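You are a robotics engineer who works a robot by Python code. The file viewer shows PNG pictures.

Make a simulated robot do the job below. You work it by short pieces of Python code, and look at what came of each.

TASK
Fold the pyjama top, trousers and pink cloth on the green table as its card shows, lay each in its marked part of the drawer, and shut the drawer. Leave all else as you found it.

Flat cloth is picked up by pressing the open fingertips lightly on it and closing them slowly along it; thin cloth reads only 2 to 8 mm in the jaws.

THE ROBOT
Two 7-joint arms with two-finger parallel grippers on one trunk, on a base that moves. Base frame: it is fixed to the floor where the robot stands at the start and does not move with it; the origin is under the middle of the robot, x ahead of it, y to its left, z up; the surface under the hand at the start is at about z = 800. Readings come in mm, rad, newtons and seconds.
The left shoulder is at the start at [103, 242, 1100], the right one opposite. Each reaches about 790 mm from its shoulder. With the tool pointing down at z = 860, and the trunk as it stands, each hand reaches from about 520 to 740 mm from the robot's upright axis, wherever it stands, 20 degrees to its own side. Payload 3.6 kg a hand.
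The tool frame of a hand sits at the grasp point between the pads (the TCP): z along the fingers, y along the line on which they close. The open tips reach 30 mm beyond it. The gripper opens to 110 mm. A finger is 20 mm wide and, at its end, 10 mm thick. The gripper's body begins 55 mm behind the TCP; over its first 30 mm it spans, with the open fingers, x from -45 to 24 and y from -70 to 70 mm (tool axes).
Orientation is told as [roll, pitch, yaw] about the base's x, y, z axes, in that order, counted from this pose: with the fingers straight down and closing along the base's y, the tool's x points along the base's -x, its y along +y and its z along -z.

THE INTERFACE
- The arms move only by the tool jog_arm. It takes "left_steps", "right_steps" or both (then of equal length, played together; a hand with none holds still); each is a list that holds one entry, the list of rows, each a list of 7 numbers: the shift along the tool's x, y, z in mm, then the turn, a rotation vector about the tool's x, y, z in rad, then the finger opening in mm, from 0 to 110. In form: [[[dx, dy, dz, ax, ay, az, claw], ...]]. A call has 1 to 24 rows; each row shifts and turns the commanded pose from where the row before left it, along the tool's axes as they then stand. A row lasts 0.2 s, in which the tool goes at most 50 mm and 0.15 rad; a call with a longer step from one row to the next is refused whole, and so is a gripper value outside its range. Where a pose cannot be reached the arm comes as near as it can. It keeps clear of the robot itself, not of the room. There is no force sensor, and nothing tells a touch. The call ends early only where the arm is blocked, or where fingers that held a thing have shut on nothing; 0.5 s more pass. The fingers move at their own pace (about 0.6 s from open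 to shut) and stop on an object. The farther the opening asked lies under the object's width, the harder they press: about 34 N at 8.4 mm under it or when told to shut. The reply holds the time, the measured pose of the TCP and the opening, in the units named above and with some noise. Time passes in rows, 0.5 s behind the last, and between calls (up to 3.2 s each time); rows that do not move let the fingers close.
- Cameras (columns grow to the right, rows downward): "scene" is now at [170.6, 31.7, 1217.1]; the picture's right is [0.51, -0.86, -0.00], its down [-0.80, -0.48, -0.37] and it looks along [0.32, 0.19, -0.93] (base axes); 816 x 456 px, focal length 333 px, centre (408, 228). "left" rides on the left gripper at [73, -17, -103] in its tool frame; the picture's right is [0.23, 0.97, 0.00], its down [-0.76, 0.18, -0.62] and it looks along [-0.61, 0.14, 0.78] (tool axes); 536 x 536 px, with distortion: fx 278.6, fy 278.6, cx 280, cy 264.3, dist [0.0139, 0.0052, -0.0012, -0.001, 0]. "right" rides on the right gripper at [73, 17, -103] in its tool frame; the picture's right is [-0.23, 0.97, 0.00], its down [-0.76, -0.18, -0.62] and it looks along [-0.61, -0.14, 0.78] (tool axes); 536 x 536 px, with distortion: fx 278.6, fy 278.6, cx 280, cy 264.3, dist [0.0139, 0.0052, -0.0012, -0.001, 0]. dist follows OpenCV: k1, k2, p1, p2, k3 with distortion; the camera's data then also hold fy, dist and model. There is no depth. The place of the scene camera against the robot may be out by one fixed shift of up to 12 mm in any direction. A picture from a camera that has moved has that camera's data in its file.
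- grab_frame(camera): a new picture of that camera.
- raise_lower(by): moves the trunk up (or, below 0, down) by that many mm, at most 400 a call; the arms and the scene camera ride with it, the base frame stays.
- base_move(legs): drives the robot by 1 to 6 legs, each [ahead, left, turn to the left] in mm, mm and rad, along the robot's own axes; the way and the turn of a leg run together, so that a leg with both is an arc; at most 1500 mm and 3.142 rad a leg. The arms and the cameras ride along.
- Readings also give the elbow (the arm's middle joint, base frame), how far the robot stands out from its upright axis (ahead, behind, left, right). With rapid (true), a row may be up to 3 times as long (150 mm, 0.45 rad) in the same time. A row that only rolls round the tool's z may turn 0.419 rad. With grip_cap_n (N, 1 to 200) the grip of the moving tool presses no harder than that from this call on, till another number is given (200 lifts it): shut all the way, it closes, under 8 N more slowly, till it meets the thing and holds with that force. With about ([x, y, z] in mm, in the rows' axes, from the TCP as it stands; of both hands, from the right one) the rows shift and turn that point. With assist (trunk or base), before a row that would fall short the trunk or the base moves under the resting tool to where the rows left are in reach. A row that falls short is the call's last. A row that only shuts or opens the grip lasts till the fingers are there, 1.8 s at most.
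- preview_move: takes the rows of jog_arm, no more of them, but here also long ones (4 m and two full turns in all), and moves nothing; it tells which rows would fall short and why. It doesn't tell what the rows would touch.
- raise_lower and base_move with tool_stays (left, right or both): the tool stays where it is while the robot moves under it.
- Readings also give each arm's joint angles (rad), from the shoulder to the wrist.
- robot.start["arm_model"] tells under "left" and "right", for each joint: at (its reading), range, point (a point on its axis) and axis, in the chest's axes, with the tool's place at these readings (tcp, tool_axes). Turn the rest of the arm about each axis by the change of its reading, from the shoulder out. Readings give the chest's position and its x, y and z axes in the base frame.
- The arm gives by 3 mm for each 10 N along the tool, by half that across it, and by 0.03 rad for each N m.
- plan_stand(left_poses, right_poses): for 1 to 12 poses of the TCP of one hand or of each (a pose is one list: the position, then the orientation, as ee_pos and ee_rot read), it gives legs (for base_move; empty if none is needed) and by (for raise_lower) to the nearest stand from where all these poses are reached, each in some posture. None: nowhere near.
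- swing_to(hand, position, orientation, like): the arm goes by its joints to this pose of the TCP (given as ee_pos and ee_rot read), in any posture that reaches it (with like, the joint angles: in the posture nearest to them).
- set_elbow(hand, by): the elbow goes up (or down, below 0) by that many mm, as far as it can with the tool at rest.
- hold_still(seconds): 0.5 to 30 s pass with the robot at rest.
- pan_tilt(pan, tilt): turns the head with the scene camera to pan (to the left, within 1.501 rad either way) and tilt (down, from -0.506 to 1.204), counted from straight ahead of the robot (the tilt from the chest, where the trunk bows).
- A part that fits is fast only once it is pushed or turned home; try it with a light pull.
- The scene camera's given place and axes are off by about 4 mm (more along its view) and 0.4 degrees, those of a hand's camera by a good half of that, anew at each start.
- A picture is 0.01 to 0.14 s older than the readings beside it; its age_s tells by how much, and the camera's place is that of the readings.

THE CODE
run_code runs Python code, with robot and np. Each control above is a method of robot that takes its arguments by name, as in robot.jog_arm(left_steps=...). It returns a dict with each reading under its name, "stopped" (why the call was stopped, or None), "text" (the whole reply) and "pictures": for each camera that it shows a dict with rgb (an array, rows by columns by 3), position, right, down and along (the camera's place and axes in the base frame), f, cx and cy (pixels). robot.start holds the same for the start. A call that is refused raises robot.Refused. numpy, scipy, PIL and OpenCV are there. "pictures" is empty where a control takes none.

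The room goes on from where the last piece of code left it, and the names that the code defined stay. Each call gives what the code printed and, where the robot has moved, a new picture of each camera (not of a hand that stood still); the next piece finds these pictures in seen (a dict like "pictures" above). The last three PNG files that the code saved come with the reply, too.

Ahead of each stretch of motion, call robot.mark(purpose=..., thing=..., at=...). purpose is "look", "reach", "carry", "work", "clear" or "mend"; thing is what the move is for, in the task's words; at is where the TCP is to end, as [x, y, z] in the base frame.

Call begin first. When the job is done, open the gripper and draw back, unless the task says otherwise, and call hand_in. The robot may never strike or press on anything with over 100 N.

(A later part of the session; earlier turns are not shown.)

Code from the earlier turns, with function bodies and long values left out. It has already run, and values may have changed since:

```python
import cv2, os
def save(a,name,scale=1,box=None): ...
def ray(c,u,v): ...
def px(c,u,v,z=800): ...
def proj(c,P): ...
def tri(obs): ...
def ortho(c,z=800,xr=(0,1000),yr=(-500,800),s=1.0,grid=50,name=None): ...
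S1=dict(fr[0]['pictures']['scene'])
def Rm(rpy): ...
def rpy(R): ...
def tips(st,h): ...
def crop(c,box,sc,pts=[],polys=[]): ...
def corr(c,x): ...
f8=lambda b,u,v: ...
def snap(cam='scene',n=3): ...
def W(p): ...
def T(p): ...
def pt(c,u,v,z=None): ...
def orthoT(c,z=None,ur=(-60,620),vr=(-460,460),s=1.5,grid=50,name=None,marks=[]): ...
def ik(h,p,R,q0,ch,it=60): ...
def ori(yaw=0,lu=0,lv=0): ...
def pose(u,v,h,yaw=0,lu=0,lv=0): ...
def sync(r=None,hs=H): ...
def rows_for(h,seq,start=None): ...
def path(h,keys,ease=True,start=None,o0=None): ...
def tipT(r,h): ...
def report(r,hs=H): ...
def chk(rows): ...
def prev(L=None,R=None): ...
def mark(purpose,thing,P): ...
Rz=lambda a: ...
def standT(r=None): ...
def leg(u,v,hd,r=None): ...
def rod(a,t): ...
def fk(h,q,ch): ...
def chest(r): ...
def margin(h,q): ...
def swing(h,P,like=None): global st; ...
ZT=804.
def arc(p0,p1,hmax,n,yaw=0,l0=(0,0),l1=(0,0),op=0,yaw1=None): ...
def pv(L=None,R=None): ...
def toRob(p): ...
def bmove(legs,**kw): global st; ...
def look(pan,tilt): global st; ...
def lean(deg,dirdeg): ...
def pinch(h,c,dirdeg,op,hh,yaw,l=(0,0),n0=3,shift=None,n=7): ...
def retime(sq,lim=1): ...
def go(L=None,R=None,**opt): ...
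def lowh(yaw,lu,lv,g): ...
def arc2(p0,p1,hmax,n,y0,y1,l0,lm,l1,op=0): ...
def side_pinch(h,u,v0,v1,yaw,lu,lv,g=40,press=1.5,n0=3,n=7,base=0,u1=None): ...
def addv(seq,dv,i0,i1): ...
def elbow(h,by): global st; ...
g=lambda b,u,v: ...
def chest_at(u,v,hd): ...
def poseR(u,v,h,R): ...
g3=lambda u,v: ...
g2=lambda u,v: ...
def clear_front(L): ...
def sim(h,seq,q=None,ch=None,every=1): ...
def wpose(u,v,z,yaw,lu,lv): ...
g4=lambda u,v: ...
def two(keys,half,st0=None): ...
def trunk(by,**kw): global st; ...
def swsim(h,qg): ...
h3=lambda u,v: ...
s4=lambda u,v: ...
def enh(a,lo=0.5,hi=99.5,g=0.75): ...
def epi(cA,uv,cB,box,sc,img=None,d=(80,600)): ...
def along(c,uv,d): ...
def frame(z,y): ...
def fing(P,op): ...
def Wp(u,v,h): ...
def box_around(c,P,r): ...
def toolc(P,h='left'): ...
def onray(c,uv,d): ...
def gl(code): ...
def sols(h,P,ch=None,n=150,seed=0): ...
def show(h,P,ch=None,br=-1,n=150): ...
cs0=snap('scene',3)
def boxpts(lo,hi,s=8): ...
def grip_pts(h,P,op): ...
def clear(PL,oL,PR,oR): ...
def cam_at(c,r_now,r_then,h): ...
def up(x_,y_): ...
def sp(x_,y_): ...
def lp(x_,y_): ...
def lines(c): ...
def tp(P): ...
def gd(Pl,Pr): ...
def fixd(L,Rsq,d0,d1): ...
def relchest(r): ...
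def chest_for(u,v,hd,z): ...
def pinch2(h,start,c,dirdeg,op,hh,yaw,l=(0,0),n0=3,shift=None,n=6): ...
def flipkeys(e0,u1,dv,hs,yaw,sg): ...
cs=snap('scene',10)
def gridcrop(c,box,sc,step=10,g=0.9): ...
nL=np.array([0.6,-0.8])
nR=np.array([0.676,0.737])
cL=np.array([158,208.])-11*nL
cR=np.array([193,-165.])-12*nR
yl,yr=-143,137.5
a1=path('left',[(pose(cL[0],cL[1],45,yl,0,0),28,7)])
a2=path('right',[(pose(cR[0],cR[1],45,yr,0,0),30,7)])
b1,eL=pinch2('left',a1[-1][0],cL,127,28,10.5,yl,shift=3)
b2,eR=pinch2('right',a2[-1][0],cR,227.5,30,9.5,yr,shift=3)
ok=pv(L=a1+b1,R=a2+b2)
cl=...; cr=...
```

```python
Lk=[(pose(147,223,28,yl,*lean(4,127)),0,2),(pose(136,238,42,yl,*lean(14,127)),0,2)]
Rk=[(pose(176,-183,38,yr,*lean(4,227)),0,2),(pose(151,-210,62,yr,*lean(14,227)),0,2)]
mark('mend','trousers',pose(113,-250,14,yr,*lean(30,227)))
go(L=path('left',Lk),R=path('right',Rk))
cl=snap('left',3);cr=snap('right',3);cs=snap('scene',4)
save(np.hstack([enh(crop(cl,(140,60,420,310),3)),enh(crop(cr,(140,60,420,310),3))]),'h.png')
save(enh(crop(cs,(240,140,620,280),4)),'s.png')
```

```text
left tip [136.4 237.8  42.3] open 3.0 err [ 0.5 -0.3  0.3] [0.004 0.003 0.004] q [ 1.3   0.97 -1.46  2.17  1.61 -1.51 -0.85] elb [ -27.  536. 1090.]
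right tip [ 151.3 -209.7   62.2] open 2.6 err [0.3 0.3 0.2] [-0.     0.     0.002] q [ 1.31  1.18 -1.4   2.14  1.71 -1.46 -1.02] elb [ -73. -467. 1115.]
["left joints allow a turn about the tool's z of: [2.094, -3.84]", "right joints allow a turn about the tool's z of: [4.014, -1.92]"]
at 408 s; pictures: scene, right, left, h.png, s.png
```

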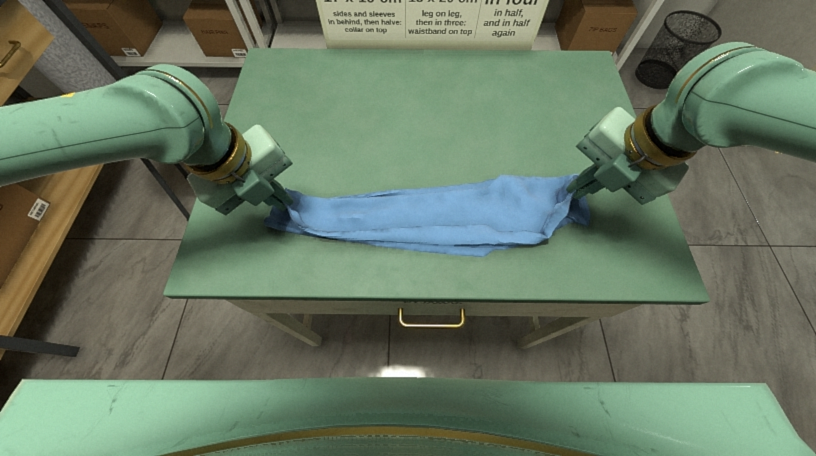

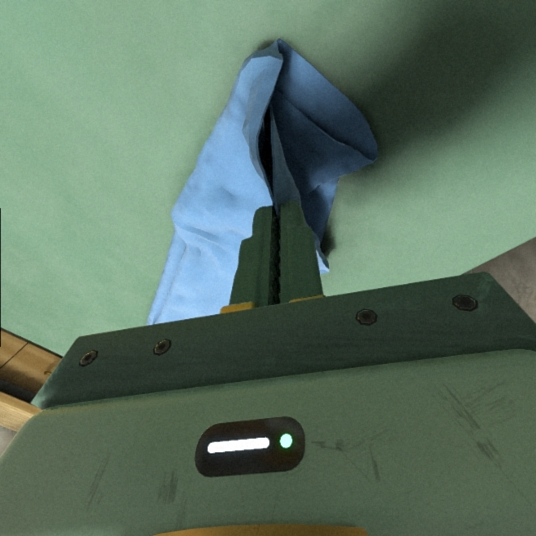

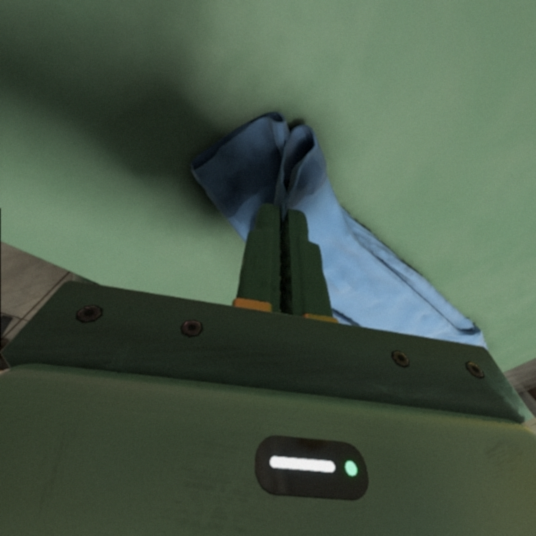

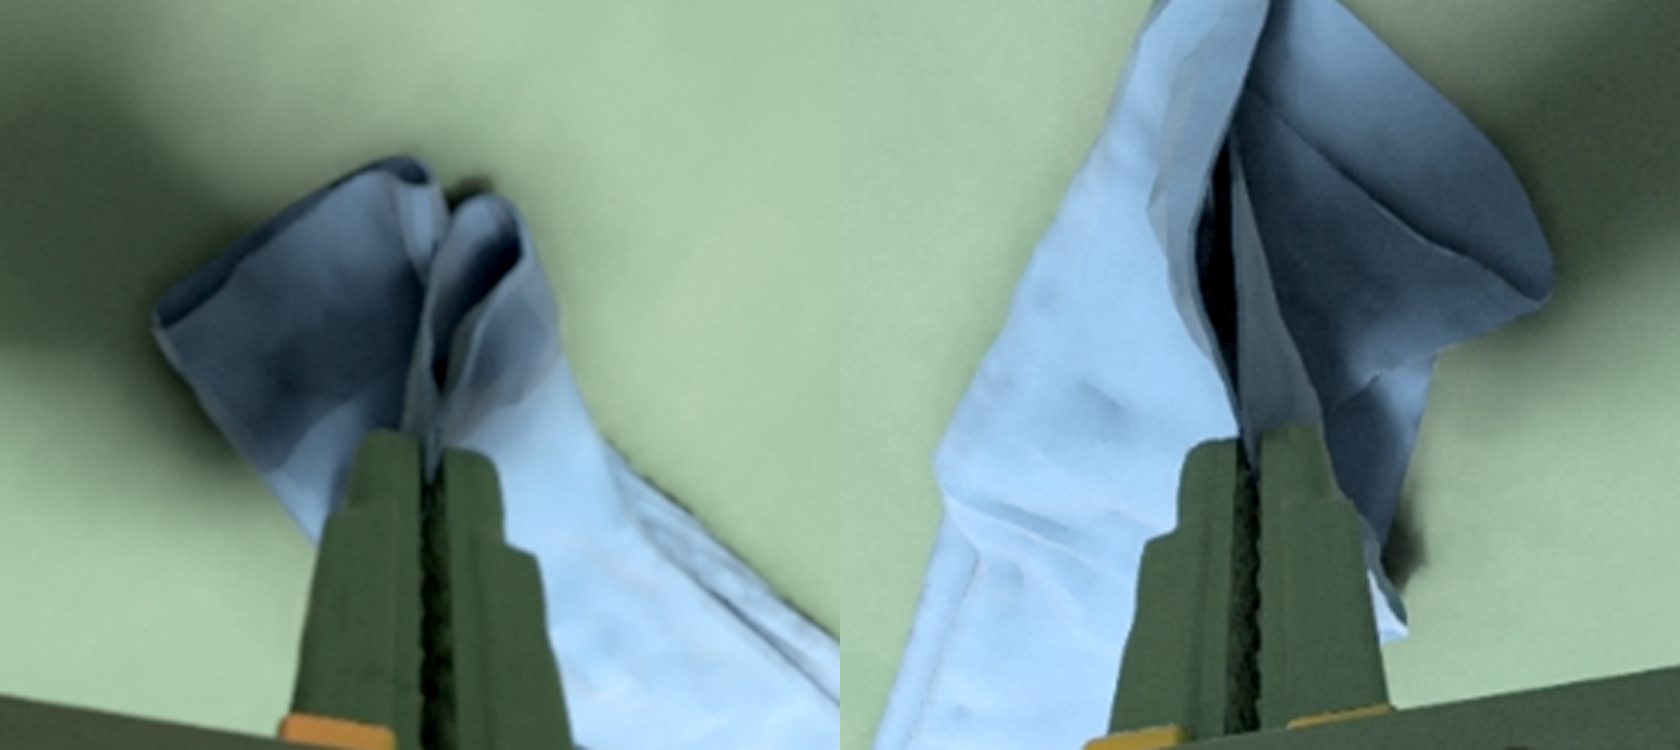

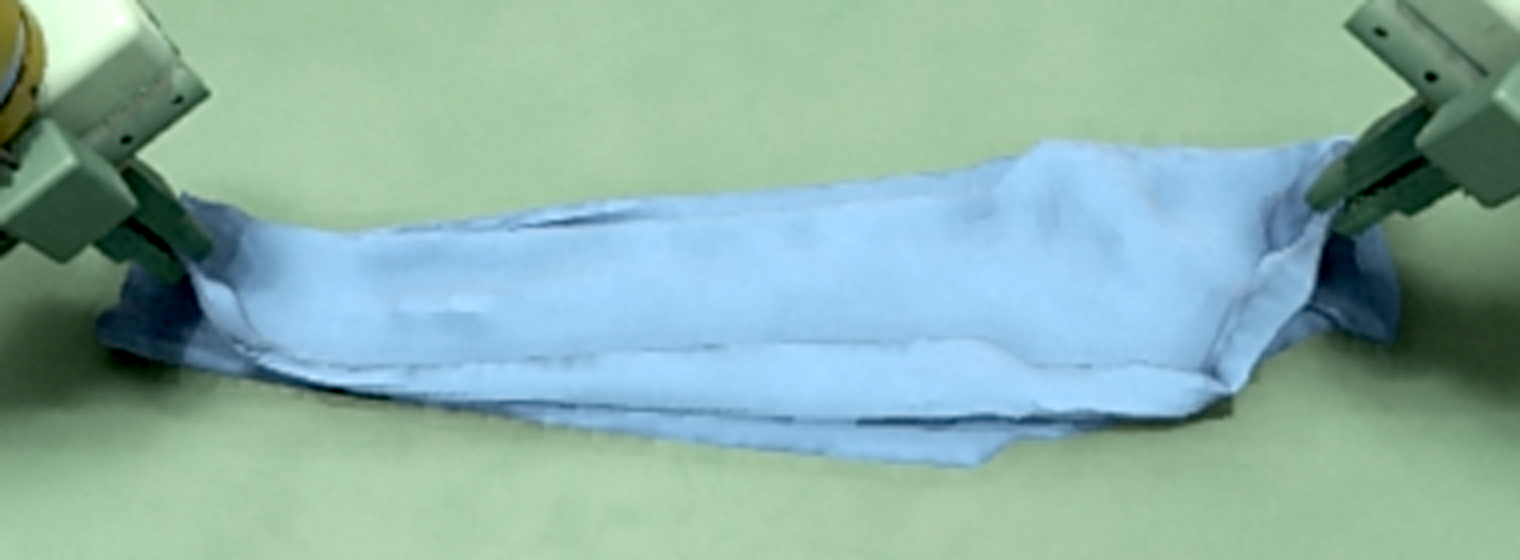

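```python
Lk=[(pose(122,260,34,yl,*lean(24,127)),0,2),(pose(114,274,17,yl,*lean(30,127)),0,2),(pose(113,276,20,yl,*lean(30,127)),18,2),(pose(98,298,21,yl,*lean(28,127)),20,2),(pose(100,296,60,yl+8,*lean(24,120)),26,2),(pose(115,110,110,-90,-5,18),30,7)]
Rk=[(pose(127,-238,46,yr,*lean(24,227)),0,2),(pose(116,-252,16,yr,*lean(30,227)),0,2),(pose(115,-254,19,yr,*lean(30,227)),18,2),(pose(97,-274,19,yr,*lean(28,227)),20,2),(pose(100,-272,60,yr-8,*lean(24,235)),26,2),(pose(120,-110,110,90,-5,-18),30,7)]
L=path('left',Lk);Rsq=path('right',Rk)
ok=pv(L=L,R=Rsq);print(ok,clear(L[-1][0],30,Rsq[-1][0],30))
if ok:
    go(L=L,R=Rsq)
    cs=snap('scene',5);cl=snap('left',4);cr=snap('right',4)
    orthoT(cs,ZT+12,(20,280),(-320,340),2.2,50,'a.png')
    save(np.hstack([orthoT(cl,ZT+15,(30,230),(-60,200),3,50),orthoT(cr,ZT+15,(30,230),(-200,60),3,50)]),'o.png')
```

```text
True 184.7464091345206
left tip [115.  109.5 109.5] open 29.2 err [ 0.  -0.8 -0.4] [0.009 0.001 0.003] q [ 1.49  0.65 -1.48  2.18  1.78 -1.58  0.41] elb [  49.  461. 1110.]
right tip [ 120.5 -109.9  110.1] open 29.2 err [0.5 0.1 0.1] [ 0.    -0.001 -0.001] q [ 1.39  1.   -1.35  2.24  1.87 -1.55  0.1 ] elb [ -26. -437. 1112.]
["left joints allow a turn about the tool's z of: [3.491, -2.618]", "right joints allow a turn about the tool's z of: [2.967, -3.142]"]
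at 412 s; pictures: scene, right, left, a.png, o.png
```

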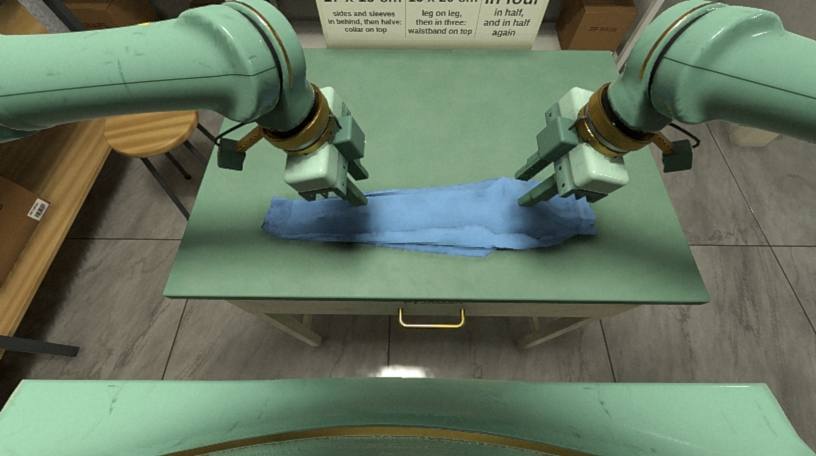

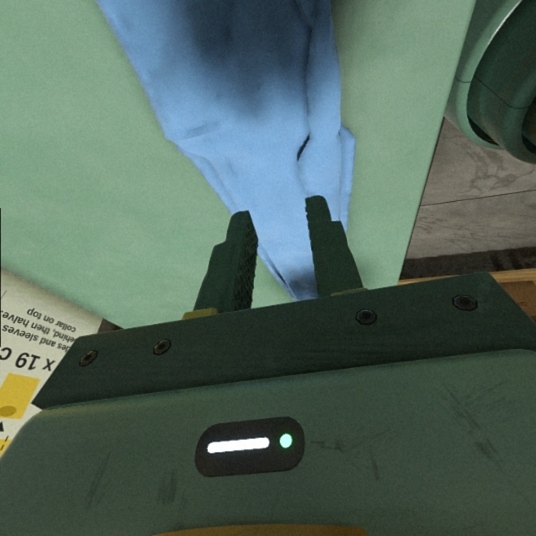

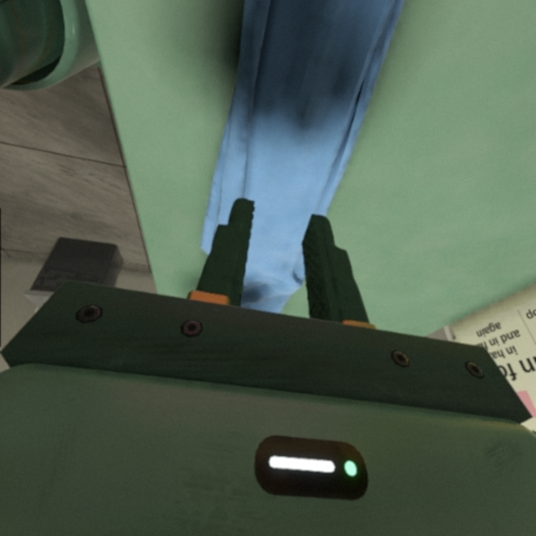

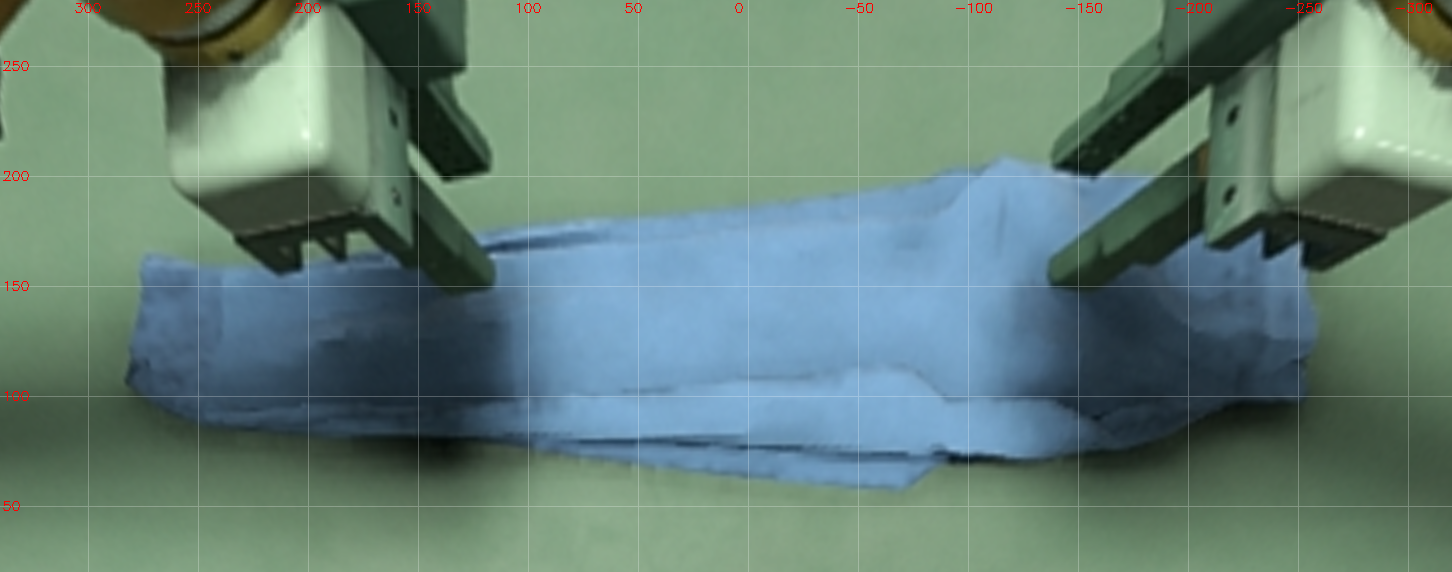

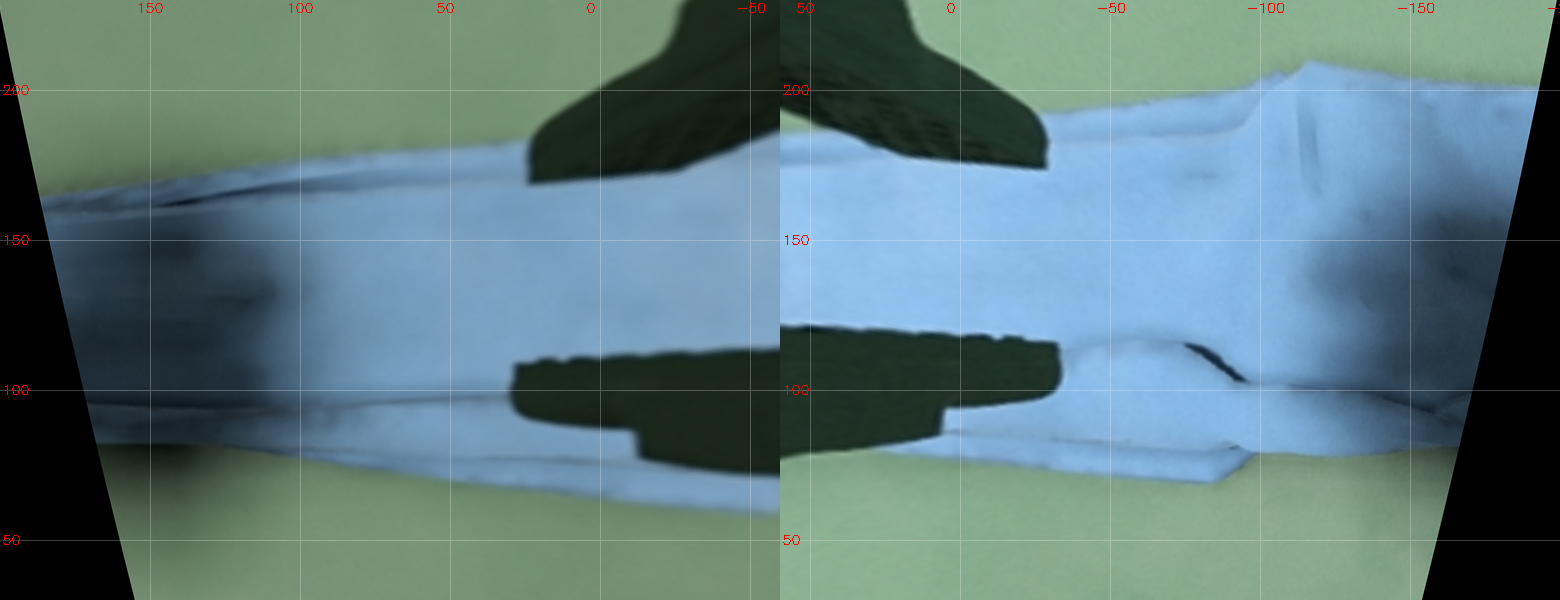

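```python
sync()
cL=(94,52);cR=(106,-68)
a1=path('left',[(pose(cL[0],cL[1],42,-90,0,9),19,4)]);a2=path('right',[(pose(cR[0],cR[1],42,90,0,-9),25,4)])
b1,eL=pinch2('left',a1[-1][0],cL,180,19,11,-90,(0,9),shift=4,n=5);b2,eR=pinch2('right',a2[-1][0],cR,180,25,10.5,90,(0,-9),shift=6,n=5)
print(eL,eR,clear(b1[-1][0],20,b2[-1][0],20))
ok=pv(L=a1+b1,R=a2+b2);print(ok)
if ok:
    mark('mend','trousers',b2[-1][0]);go(L=a1+b1,R=a2+b2)
    cl=snap('left',3);cr=snap('right',3)
    save(np.hstack([enh(crop(cl,(140,60,420,310),3)),enh(crop(cr,(140,60,420,310),3))]),'h.png')
```

```text
[90. 52.] [100. -68.] 47.390293187548416
True
left tip [90.6 51.3 11.4] open 3.0 err [ 0.6 -0.5  0.4] [-0.005  0.001 -0.002] q [ 1.38  0.35 -1.65  1.93  1.66 -1.6   0.51] elb [  75.  374. 1063.]
right tip [100.4 -67.6   9.9] open 1.9 err [ 0.4  0.5 -0.6] [-0.001  0.    -0.001] q [ 1.28  0.74 -1.53  2.1   1.66 -1.62  0.28] elb [  17. -378. 1061.]
["left joints allow a turn about the tool's z of: [3.491, -2.443]", "right joints allow a turn about the tool's z of: [2.618, -3.316]"]
at 415 s; pictures: scene, right, left, h.png
```

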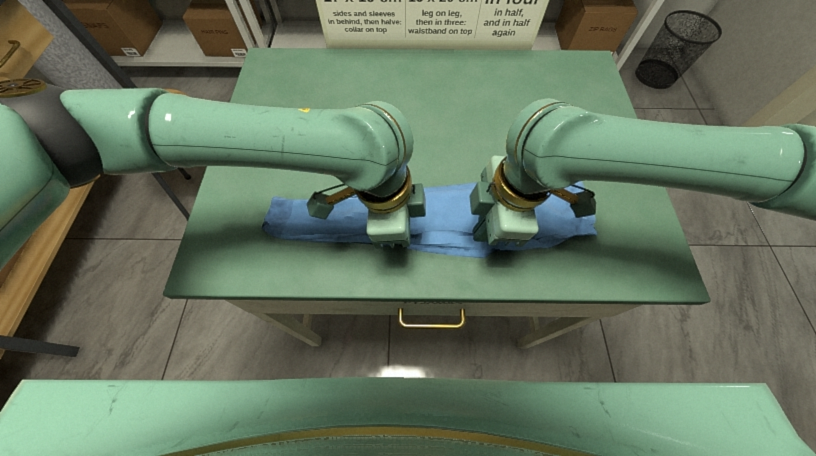

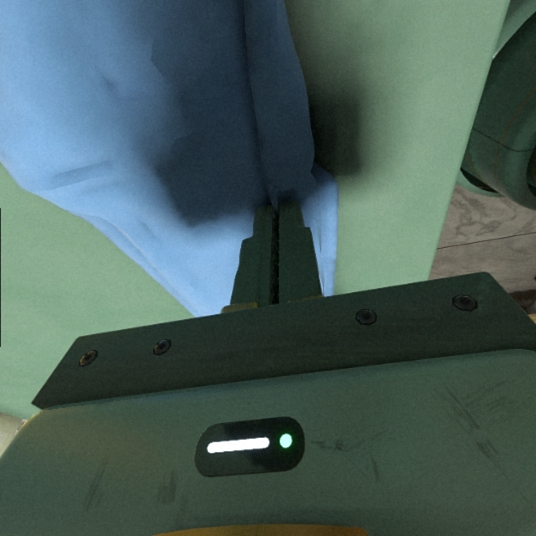

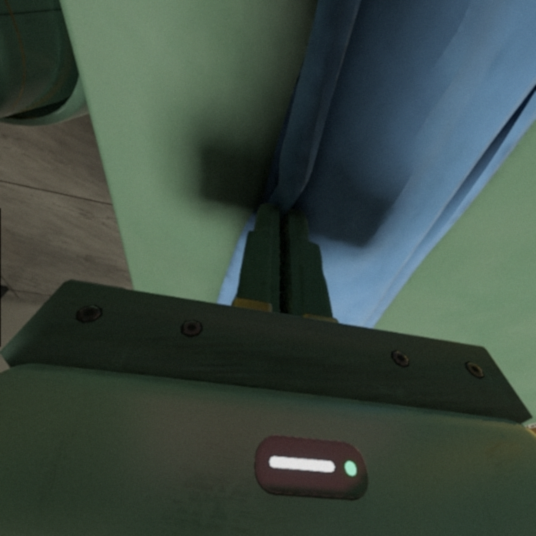

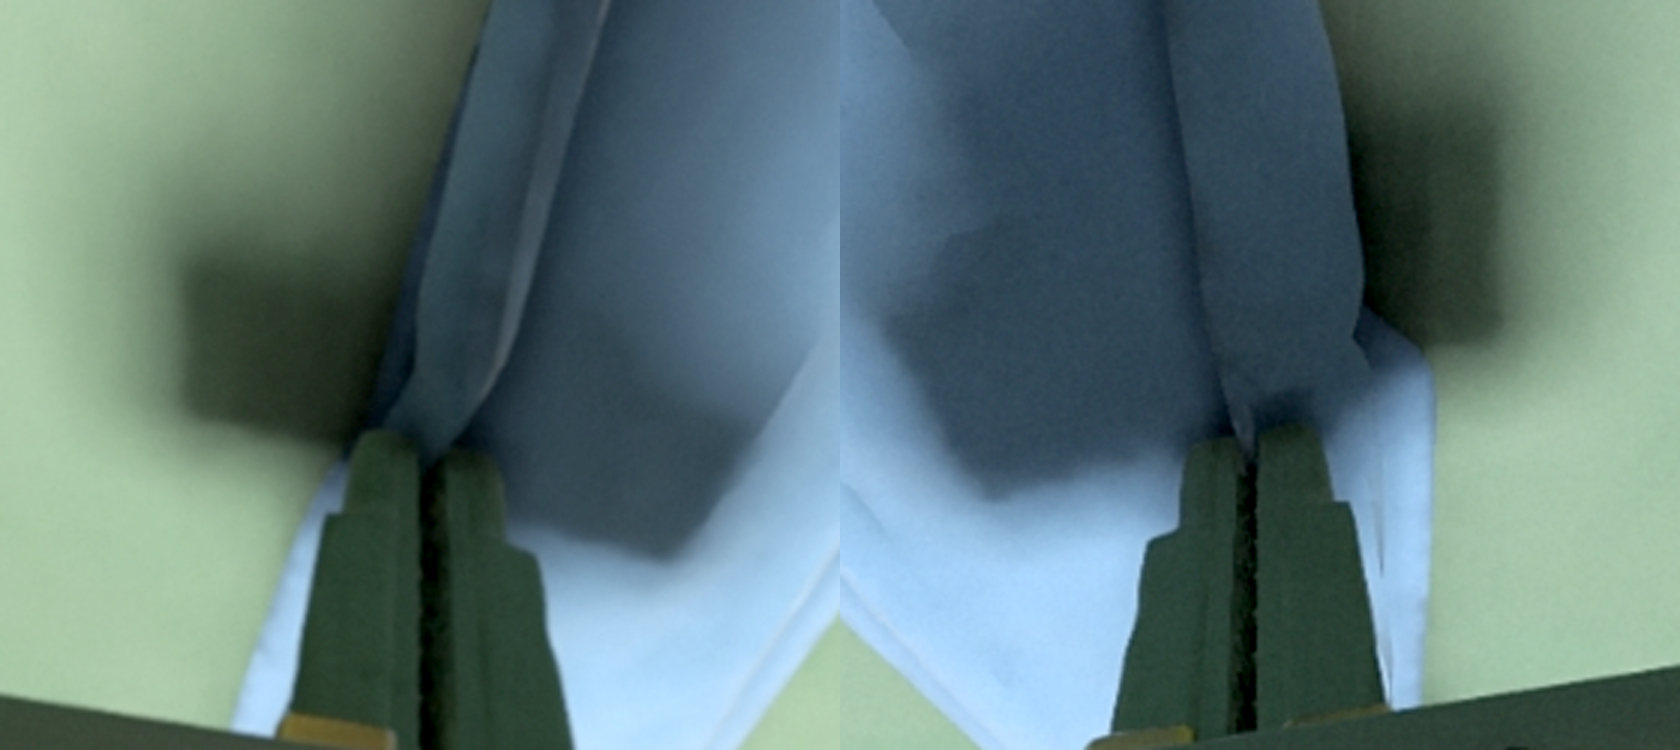

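```python
Lk=[(pose(86,52,24,-90,-3,9),0,2),(pose(73,53,28,-90,-10,9),0,1),(pose(58,54,13,-90,-16,9),0,2),(pose(57,54,14,-90,-16,9),16,2),(pose(36,54,12,-90,-12,9),18,2),(pose(38,62,60,-90,-8,12),24,2)]
Rk=[(pose(95,-68,30,90,-2,-9),0,2),(pose(74,-69,40,90,-6,-9),0,1),(pose(48,-70,13,90,-9,-8),0,2),(pose(47,-70,14,90,-9,-8),16,2),(pose(24,-70,12,90,-4,-6),18,2),(pose(30,-76,60,90,0,-6),24,2)]
L=path('left',Lk);Rsq=path('right',Rk)
L+=path('left',[(pose(110,250,130,-90,-5,25),34,6)],start=L[-1][0],o0=24);Rsq+=path('right',[(pose(140,-160,140,90,0,-25),34,6)],start=Rsq[-1][0],o0=24)
ok=pv(L=L,R=Rsq);print(ok)
if ok:
    mark('mend','trousers',Rk[2][0]);go(L=L,R=Rsq)
    cs=snap('scene',6);cl=snap('left',4);cr=snap('right',4)
    orthoT(cs,ZT+10,(0,280),(-320,340),2.2,50,'a.png')
```

```text
True
left tip [110.6 249.8 129.2] open 34.0 err [ 0.6  0.2 -1. ] [-0.011 -0.     0.001] q [ 1.44  1.22 -1.38  2.27  1.98 -1.35 -0.19] elb [ -80.  577. 1136.]
right tip [ 139.8 -160.3  139.9] open 34.0 err [-0.2 -0.4 -0.1] [0.002 0.    0.001] q [ 1.4   1.15 -1.26  2.08  2.18 -1.54 -0.24] elb [ -60. -463. 1128.]
["left joints allow a turn about the tool's z of: [2.793, -3.142]", "right joints allow a turn about the tool's z of: [3.316, -3.491]"]
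at 419 s; pictures: scene, right, left, a.png
```

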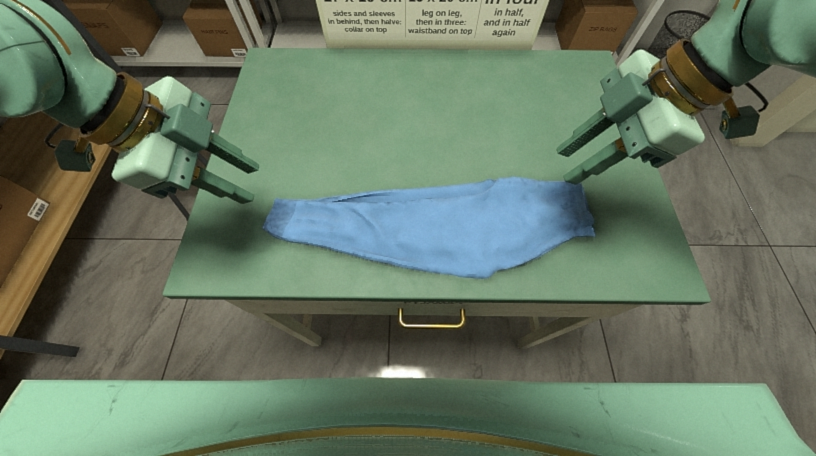

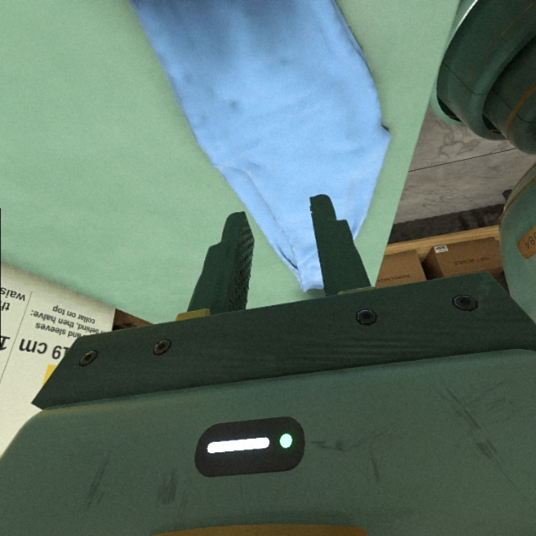

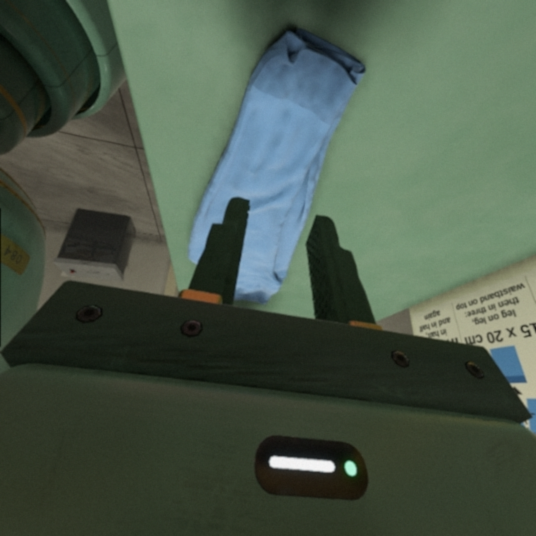

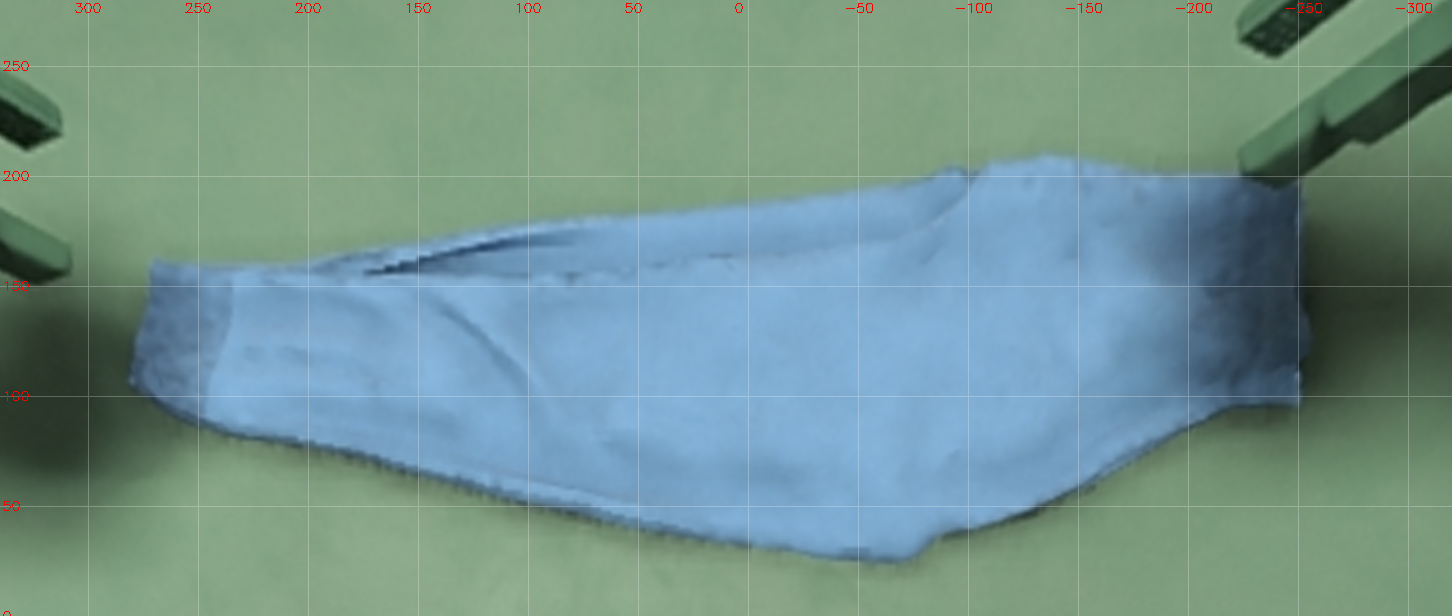

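```python
cs=snap('scene',10)
def ench(a,lo=120,hi=235):
    g_=a[...,2].astype(float);return np.repeat((np.clip((g_-lo)/(hi-lo),0,1)*255).astype(np.uint8)[...,None],3,2)
o1=orthoT(cs,ZT+11,(120,230),(-160,200),4,25)
o2=orthoT(cr,ZT+11,(120,230),(-160,200),4,25)
o3=orthoT(cl,ZT+11,(120,230),(-160,200),4,25)
save(np.vstack([enh(o1,20,99.5,1.6),enh(o2,20,99.5,1.6),enh(o3,20,99.5,1.3)]),'o.png')
```

```text
at 419 s; pictures: o.png
```

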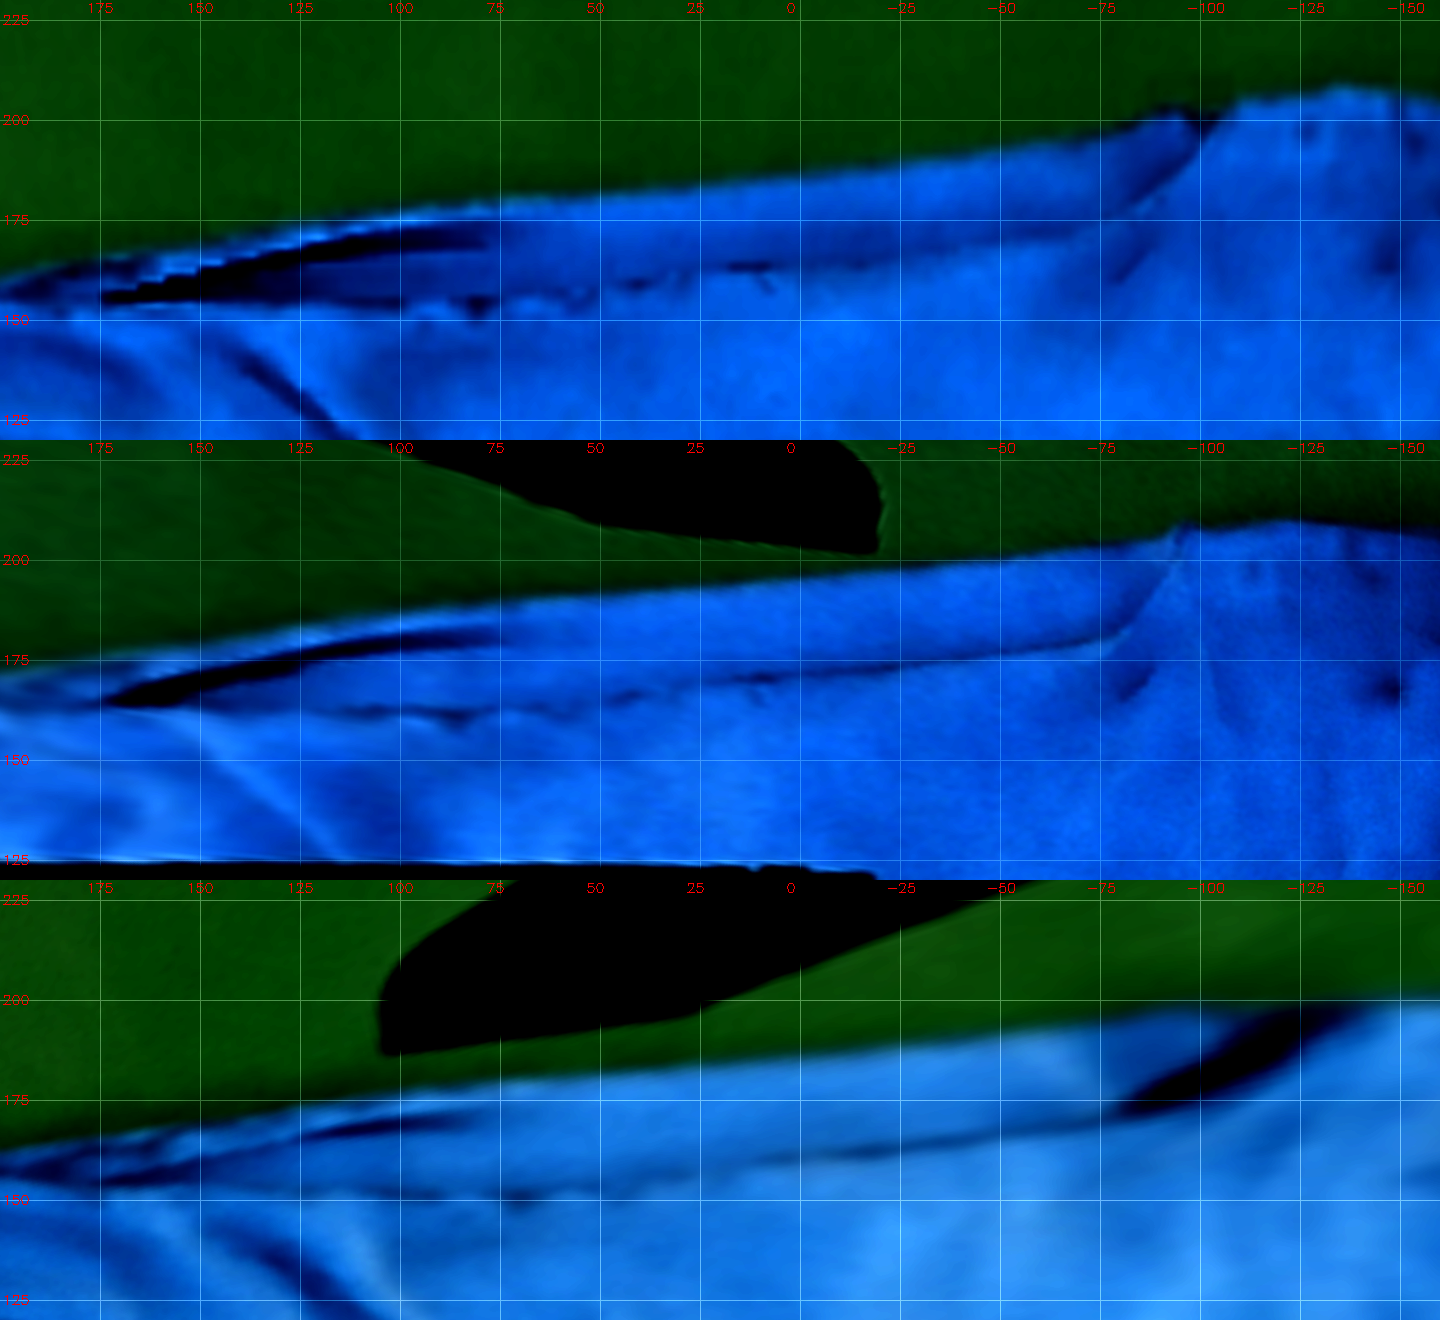

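```python
def card(c,u=567,vr=(-80,80),zr=(860,1100),s=5):
    zs=np.arange(zr[1],zr[0],-1/s);vs=np.arange(vr[1],vr[0],-1/s);Z,V=np.meshgrid(zs,vs,indexing='ij')
    uv=proj(c,W(np.stack([np.full_like(Z,u),V,Z],-1))).astype(np.float32)
    return cv2.remap(np.asarray(c['rgb']).astype(np.uint8),uv[...,0],uv[...,1],cv2.INTER_CUBIC)
save(np.hstack([card(S1,s=4),card(cs0,s=4)]),'c.png')
```

```text
at 419 s; pictures: c.png
```

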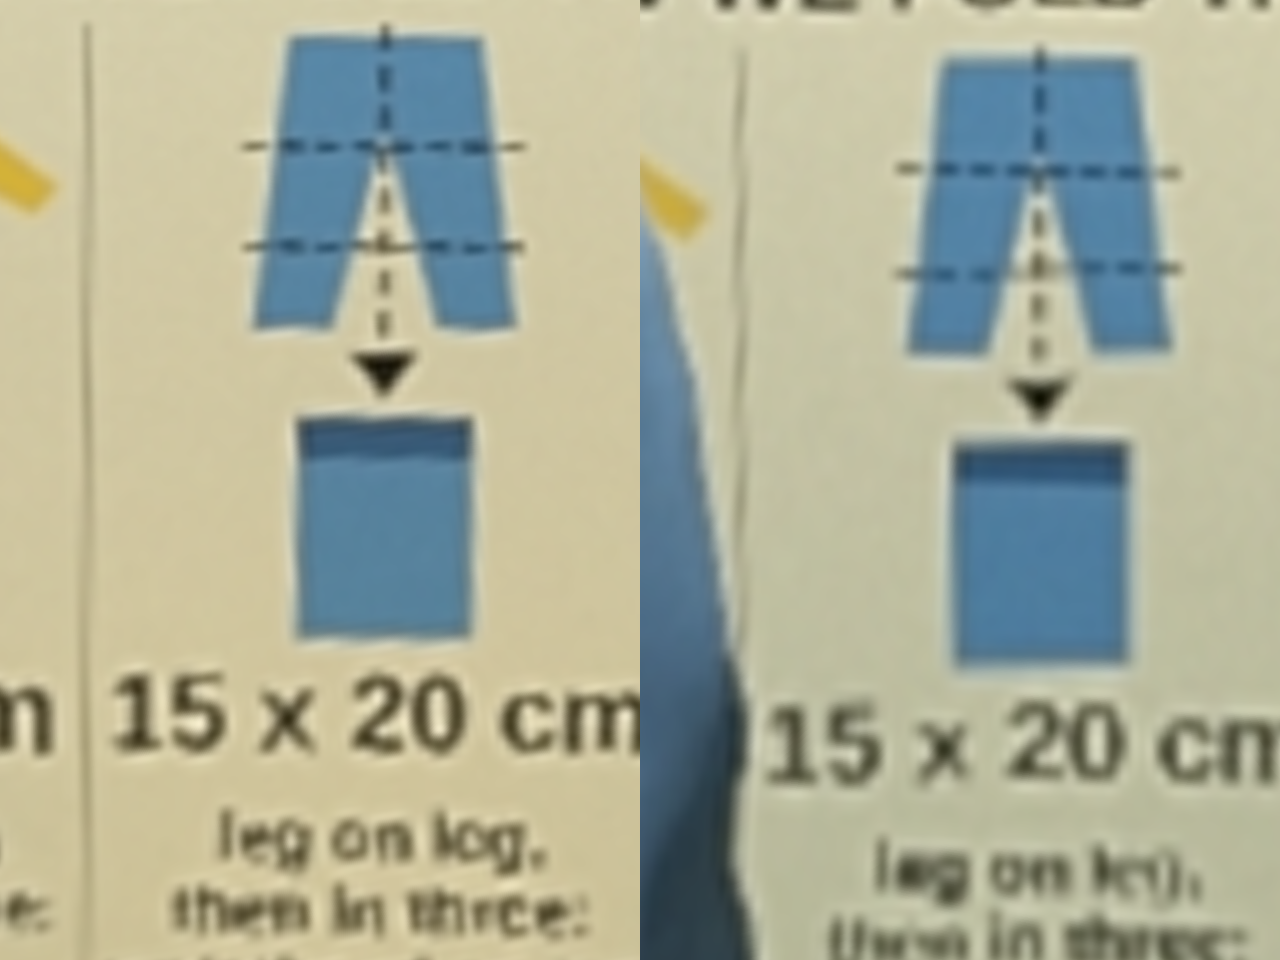

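```python
sync()
cL=(146,56);cR=(167,-64)
a1=path('left',[(pose(cL[0],cL[1]+25,75,-90,0,14),24,5),(pose(cL[0],cL[1],34,-90,0,9),24,2)]);a2=path('right',[(pose(cR[0],cR[1]-12,75,90,0,-14),24,5),(pose(cR[0],cR[1],34,90,0,-9),24,2)])
b1,eL=pinch2('left',a1[-1][0],cL,180,24,7.5,-90,(0,9),shift=5,n=5);b2,eR=pinch2('right',a2[-1][0],cR,180,24,7,90,(0,-9),shift=5,n=5)
print(eL,eR,clear(b1[-1][0],20,b2[-1][0],20))
ok=pv(L=a1+b1,R=a2+b2);print(ok)
if ok:
    mark('mend','trousers',b2[-1][0]);go(L=a1+b1,R=a2+b2)
    cl=snap('left',3);cr=snap('right',3)
    save(np.hstack([enh(crop(cl,(140,60,420,310),3)),enh(crop(cr,(140,60,420,310),3))]),'h.png')
```

```text
[141.  56.] [162. -64.] 47.39029318754844
True
left tip [140.7  56.2   6.8] open 2.2 err [-0.3  0.1 -0.6] [0.005 0.    0.001] q [ 1.42  0.34 -1.66  1.76  1.72 -1.54  0.33] elb [  80.  369. 1074.]
right tip [162.  -63.5   6.9] open 0.0 err [ 0.   0.6 -0.1] [-0.002  0.    -0.001] q [ 1.32  0.65 -1.51  1.86  1.73 -1.6   0.11] elb [  35. -356. 1064.]
["left joints allow a turn about the tool's z of: [3.316, -2.618]", "right joints allow a turn about the tool's z of: [2.967, -3.142]"]
at 423 s; pictures: scene, right, left, h.png
```

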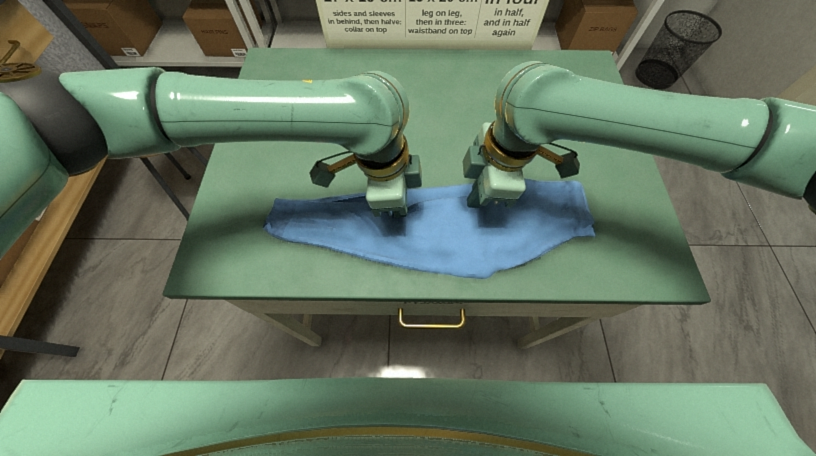

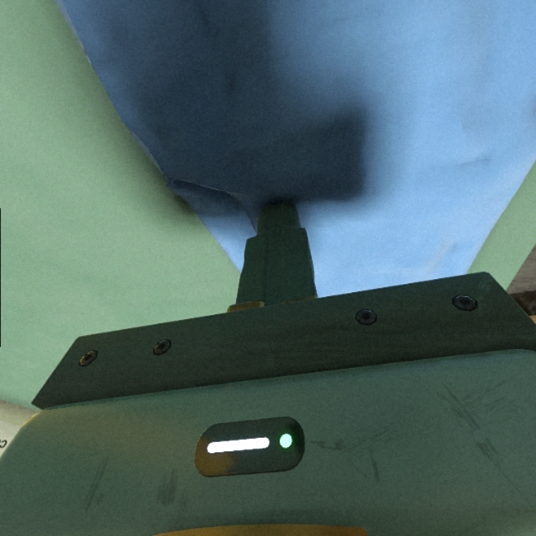

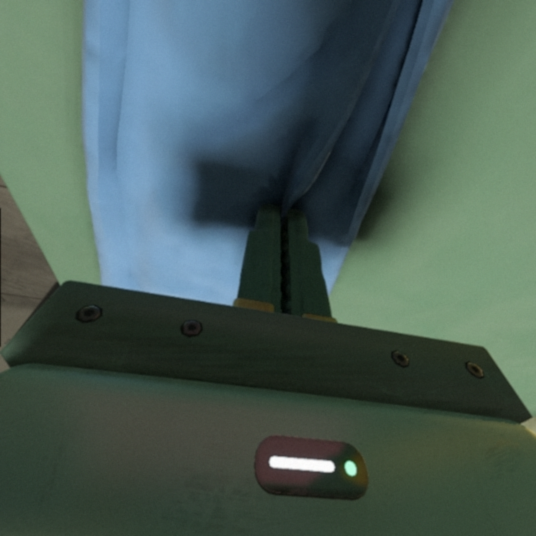

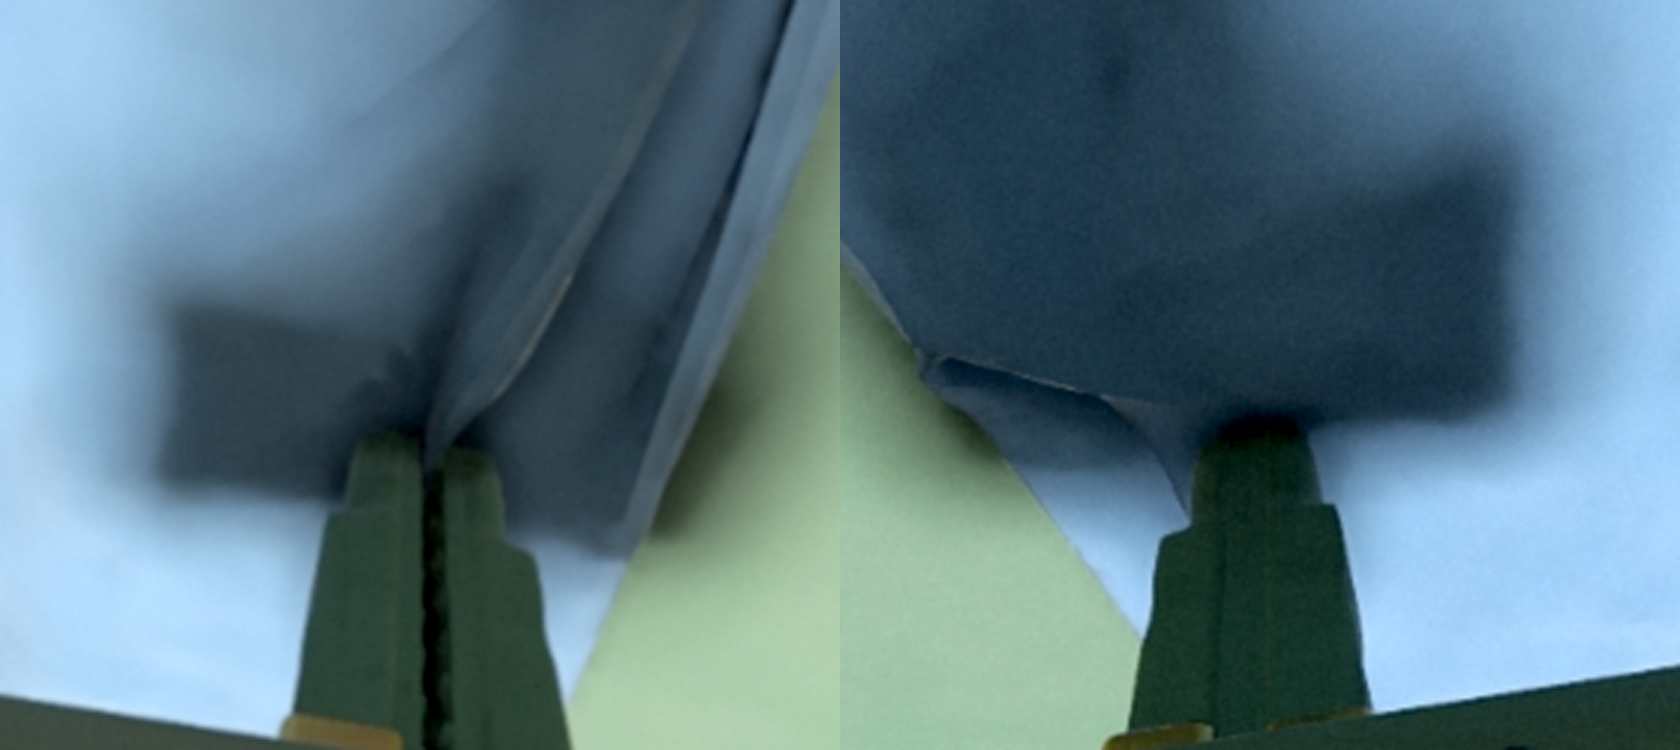

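```python
a2=path('right',[(pose(163,-64,17,90,0,-9),6,1),(pose(168,-64,18,90,0,-9),26,2)],ease=False)
b2,eR=pinch2('right',a2[-1][0],(168,-64),180,26,4.2,90,(0,-9),n0=2,shift=4,n=6)
mark('mend','trousers',b2[-1][0]);go(R=a2+b2)
cr=snap('right',3);save(enh(crop(cr,(140,60,420,310),3)),'h.png')
```

```text
right tip [164.1 -63.7   4.2] open 3.7 err [ 0.1  0.3 -0. ] [-0.002  0.002 -0.002] q [ 1.31  0.65 -1.51  1.84  1.73 -1.59  0.1 ] elb [  35. -355. 1063.]
["right joints allow a turn about the tool's z of: [2.967, -3.142]"]
at 431 s; pictures: scene, right, h.png
```

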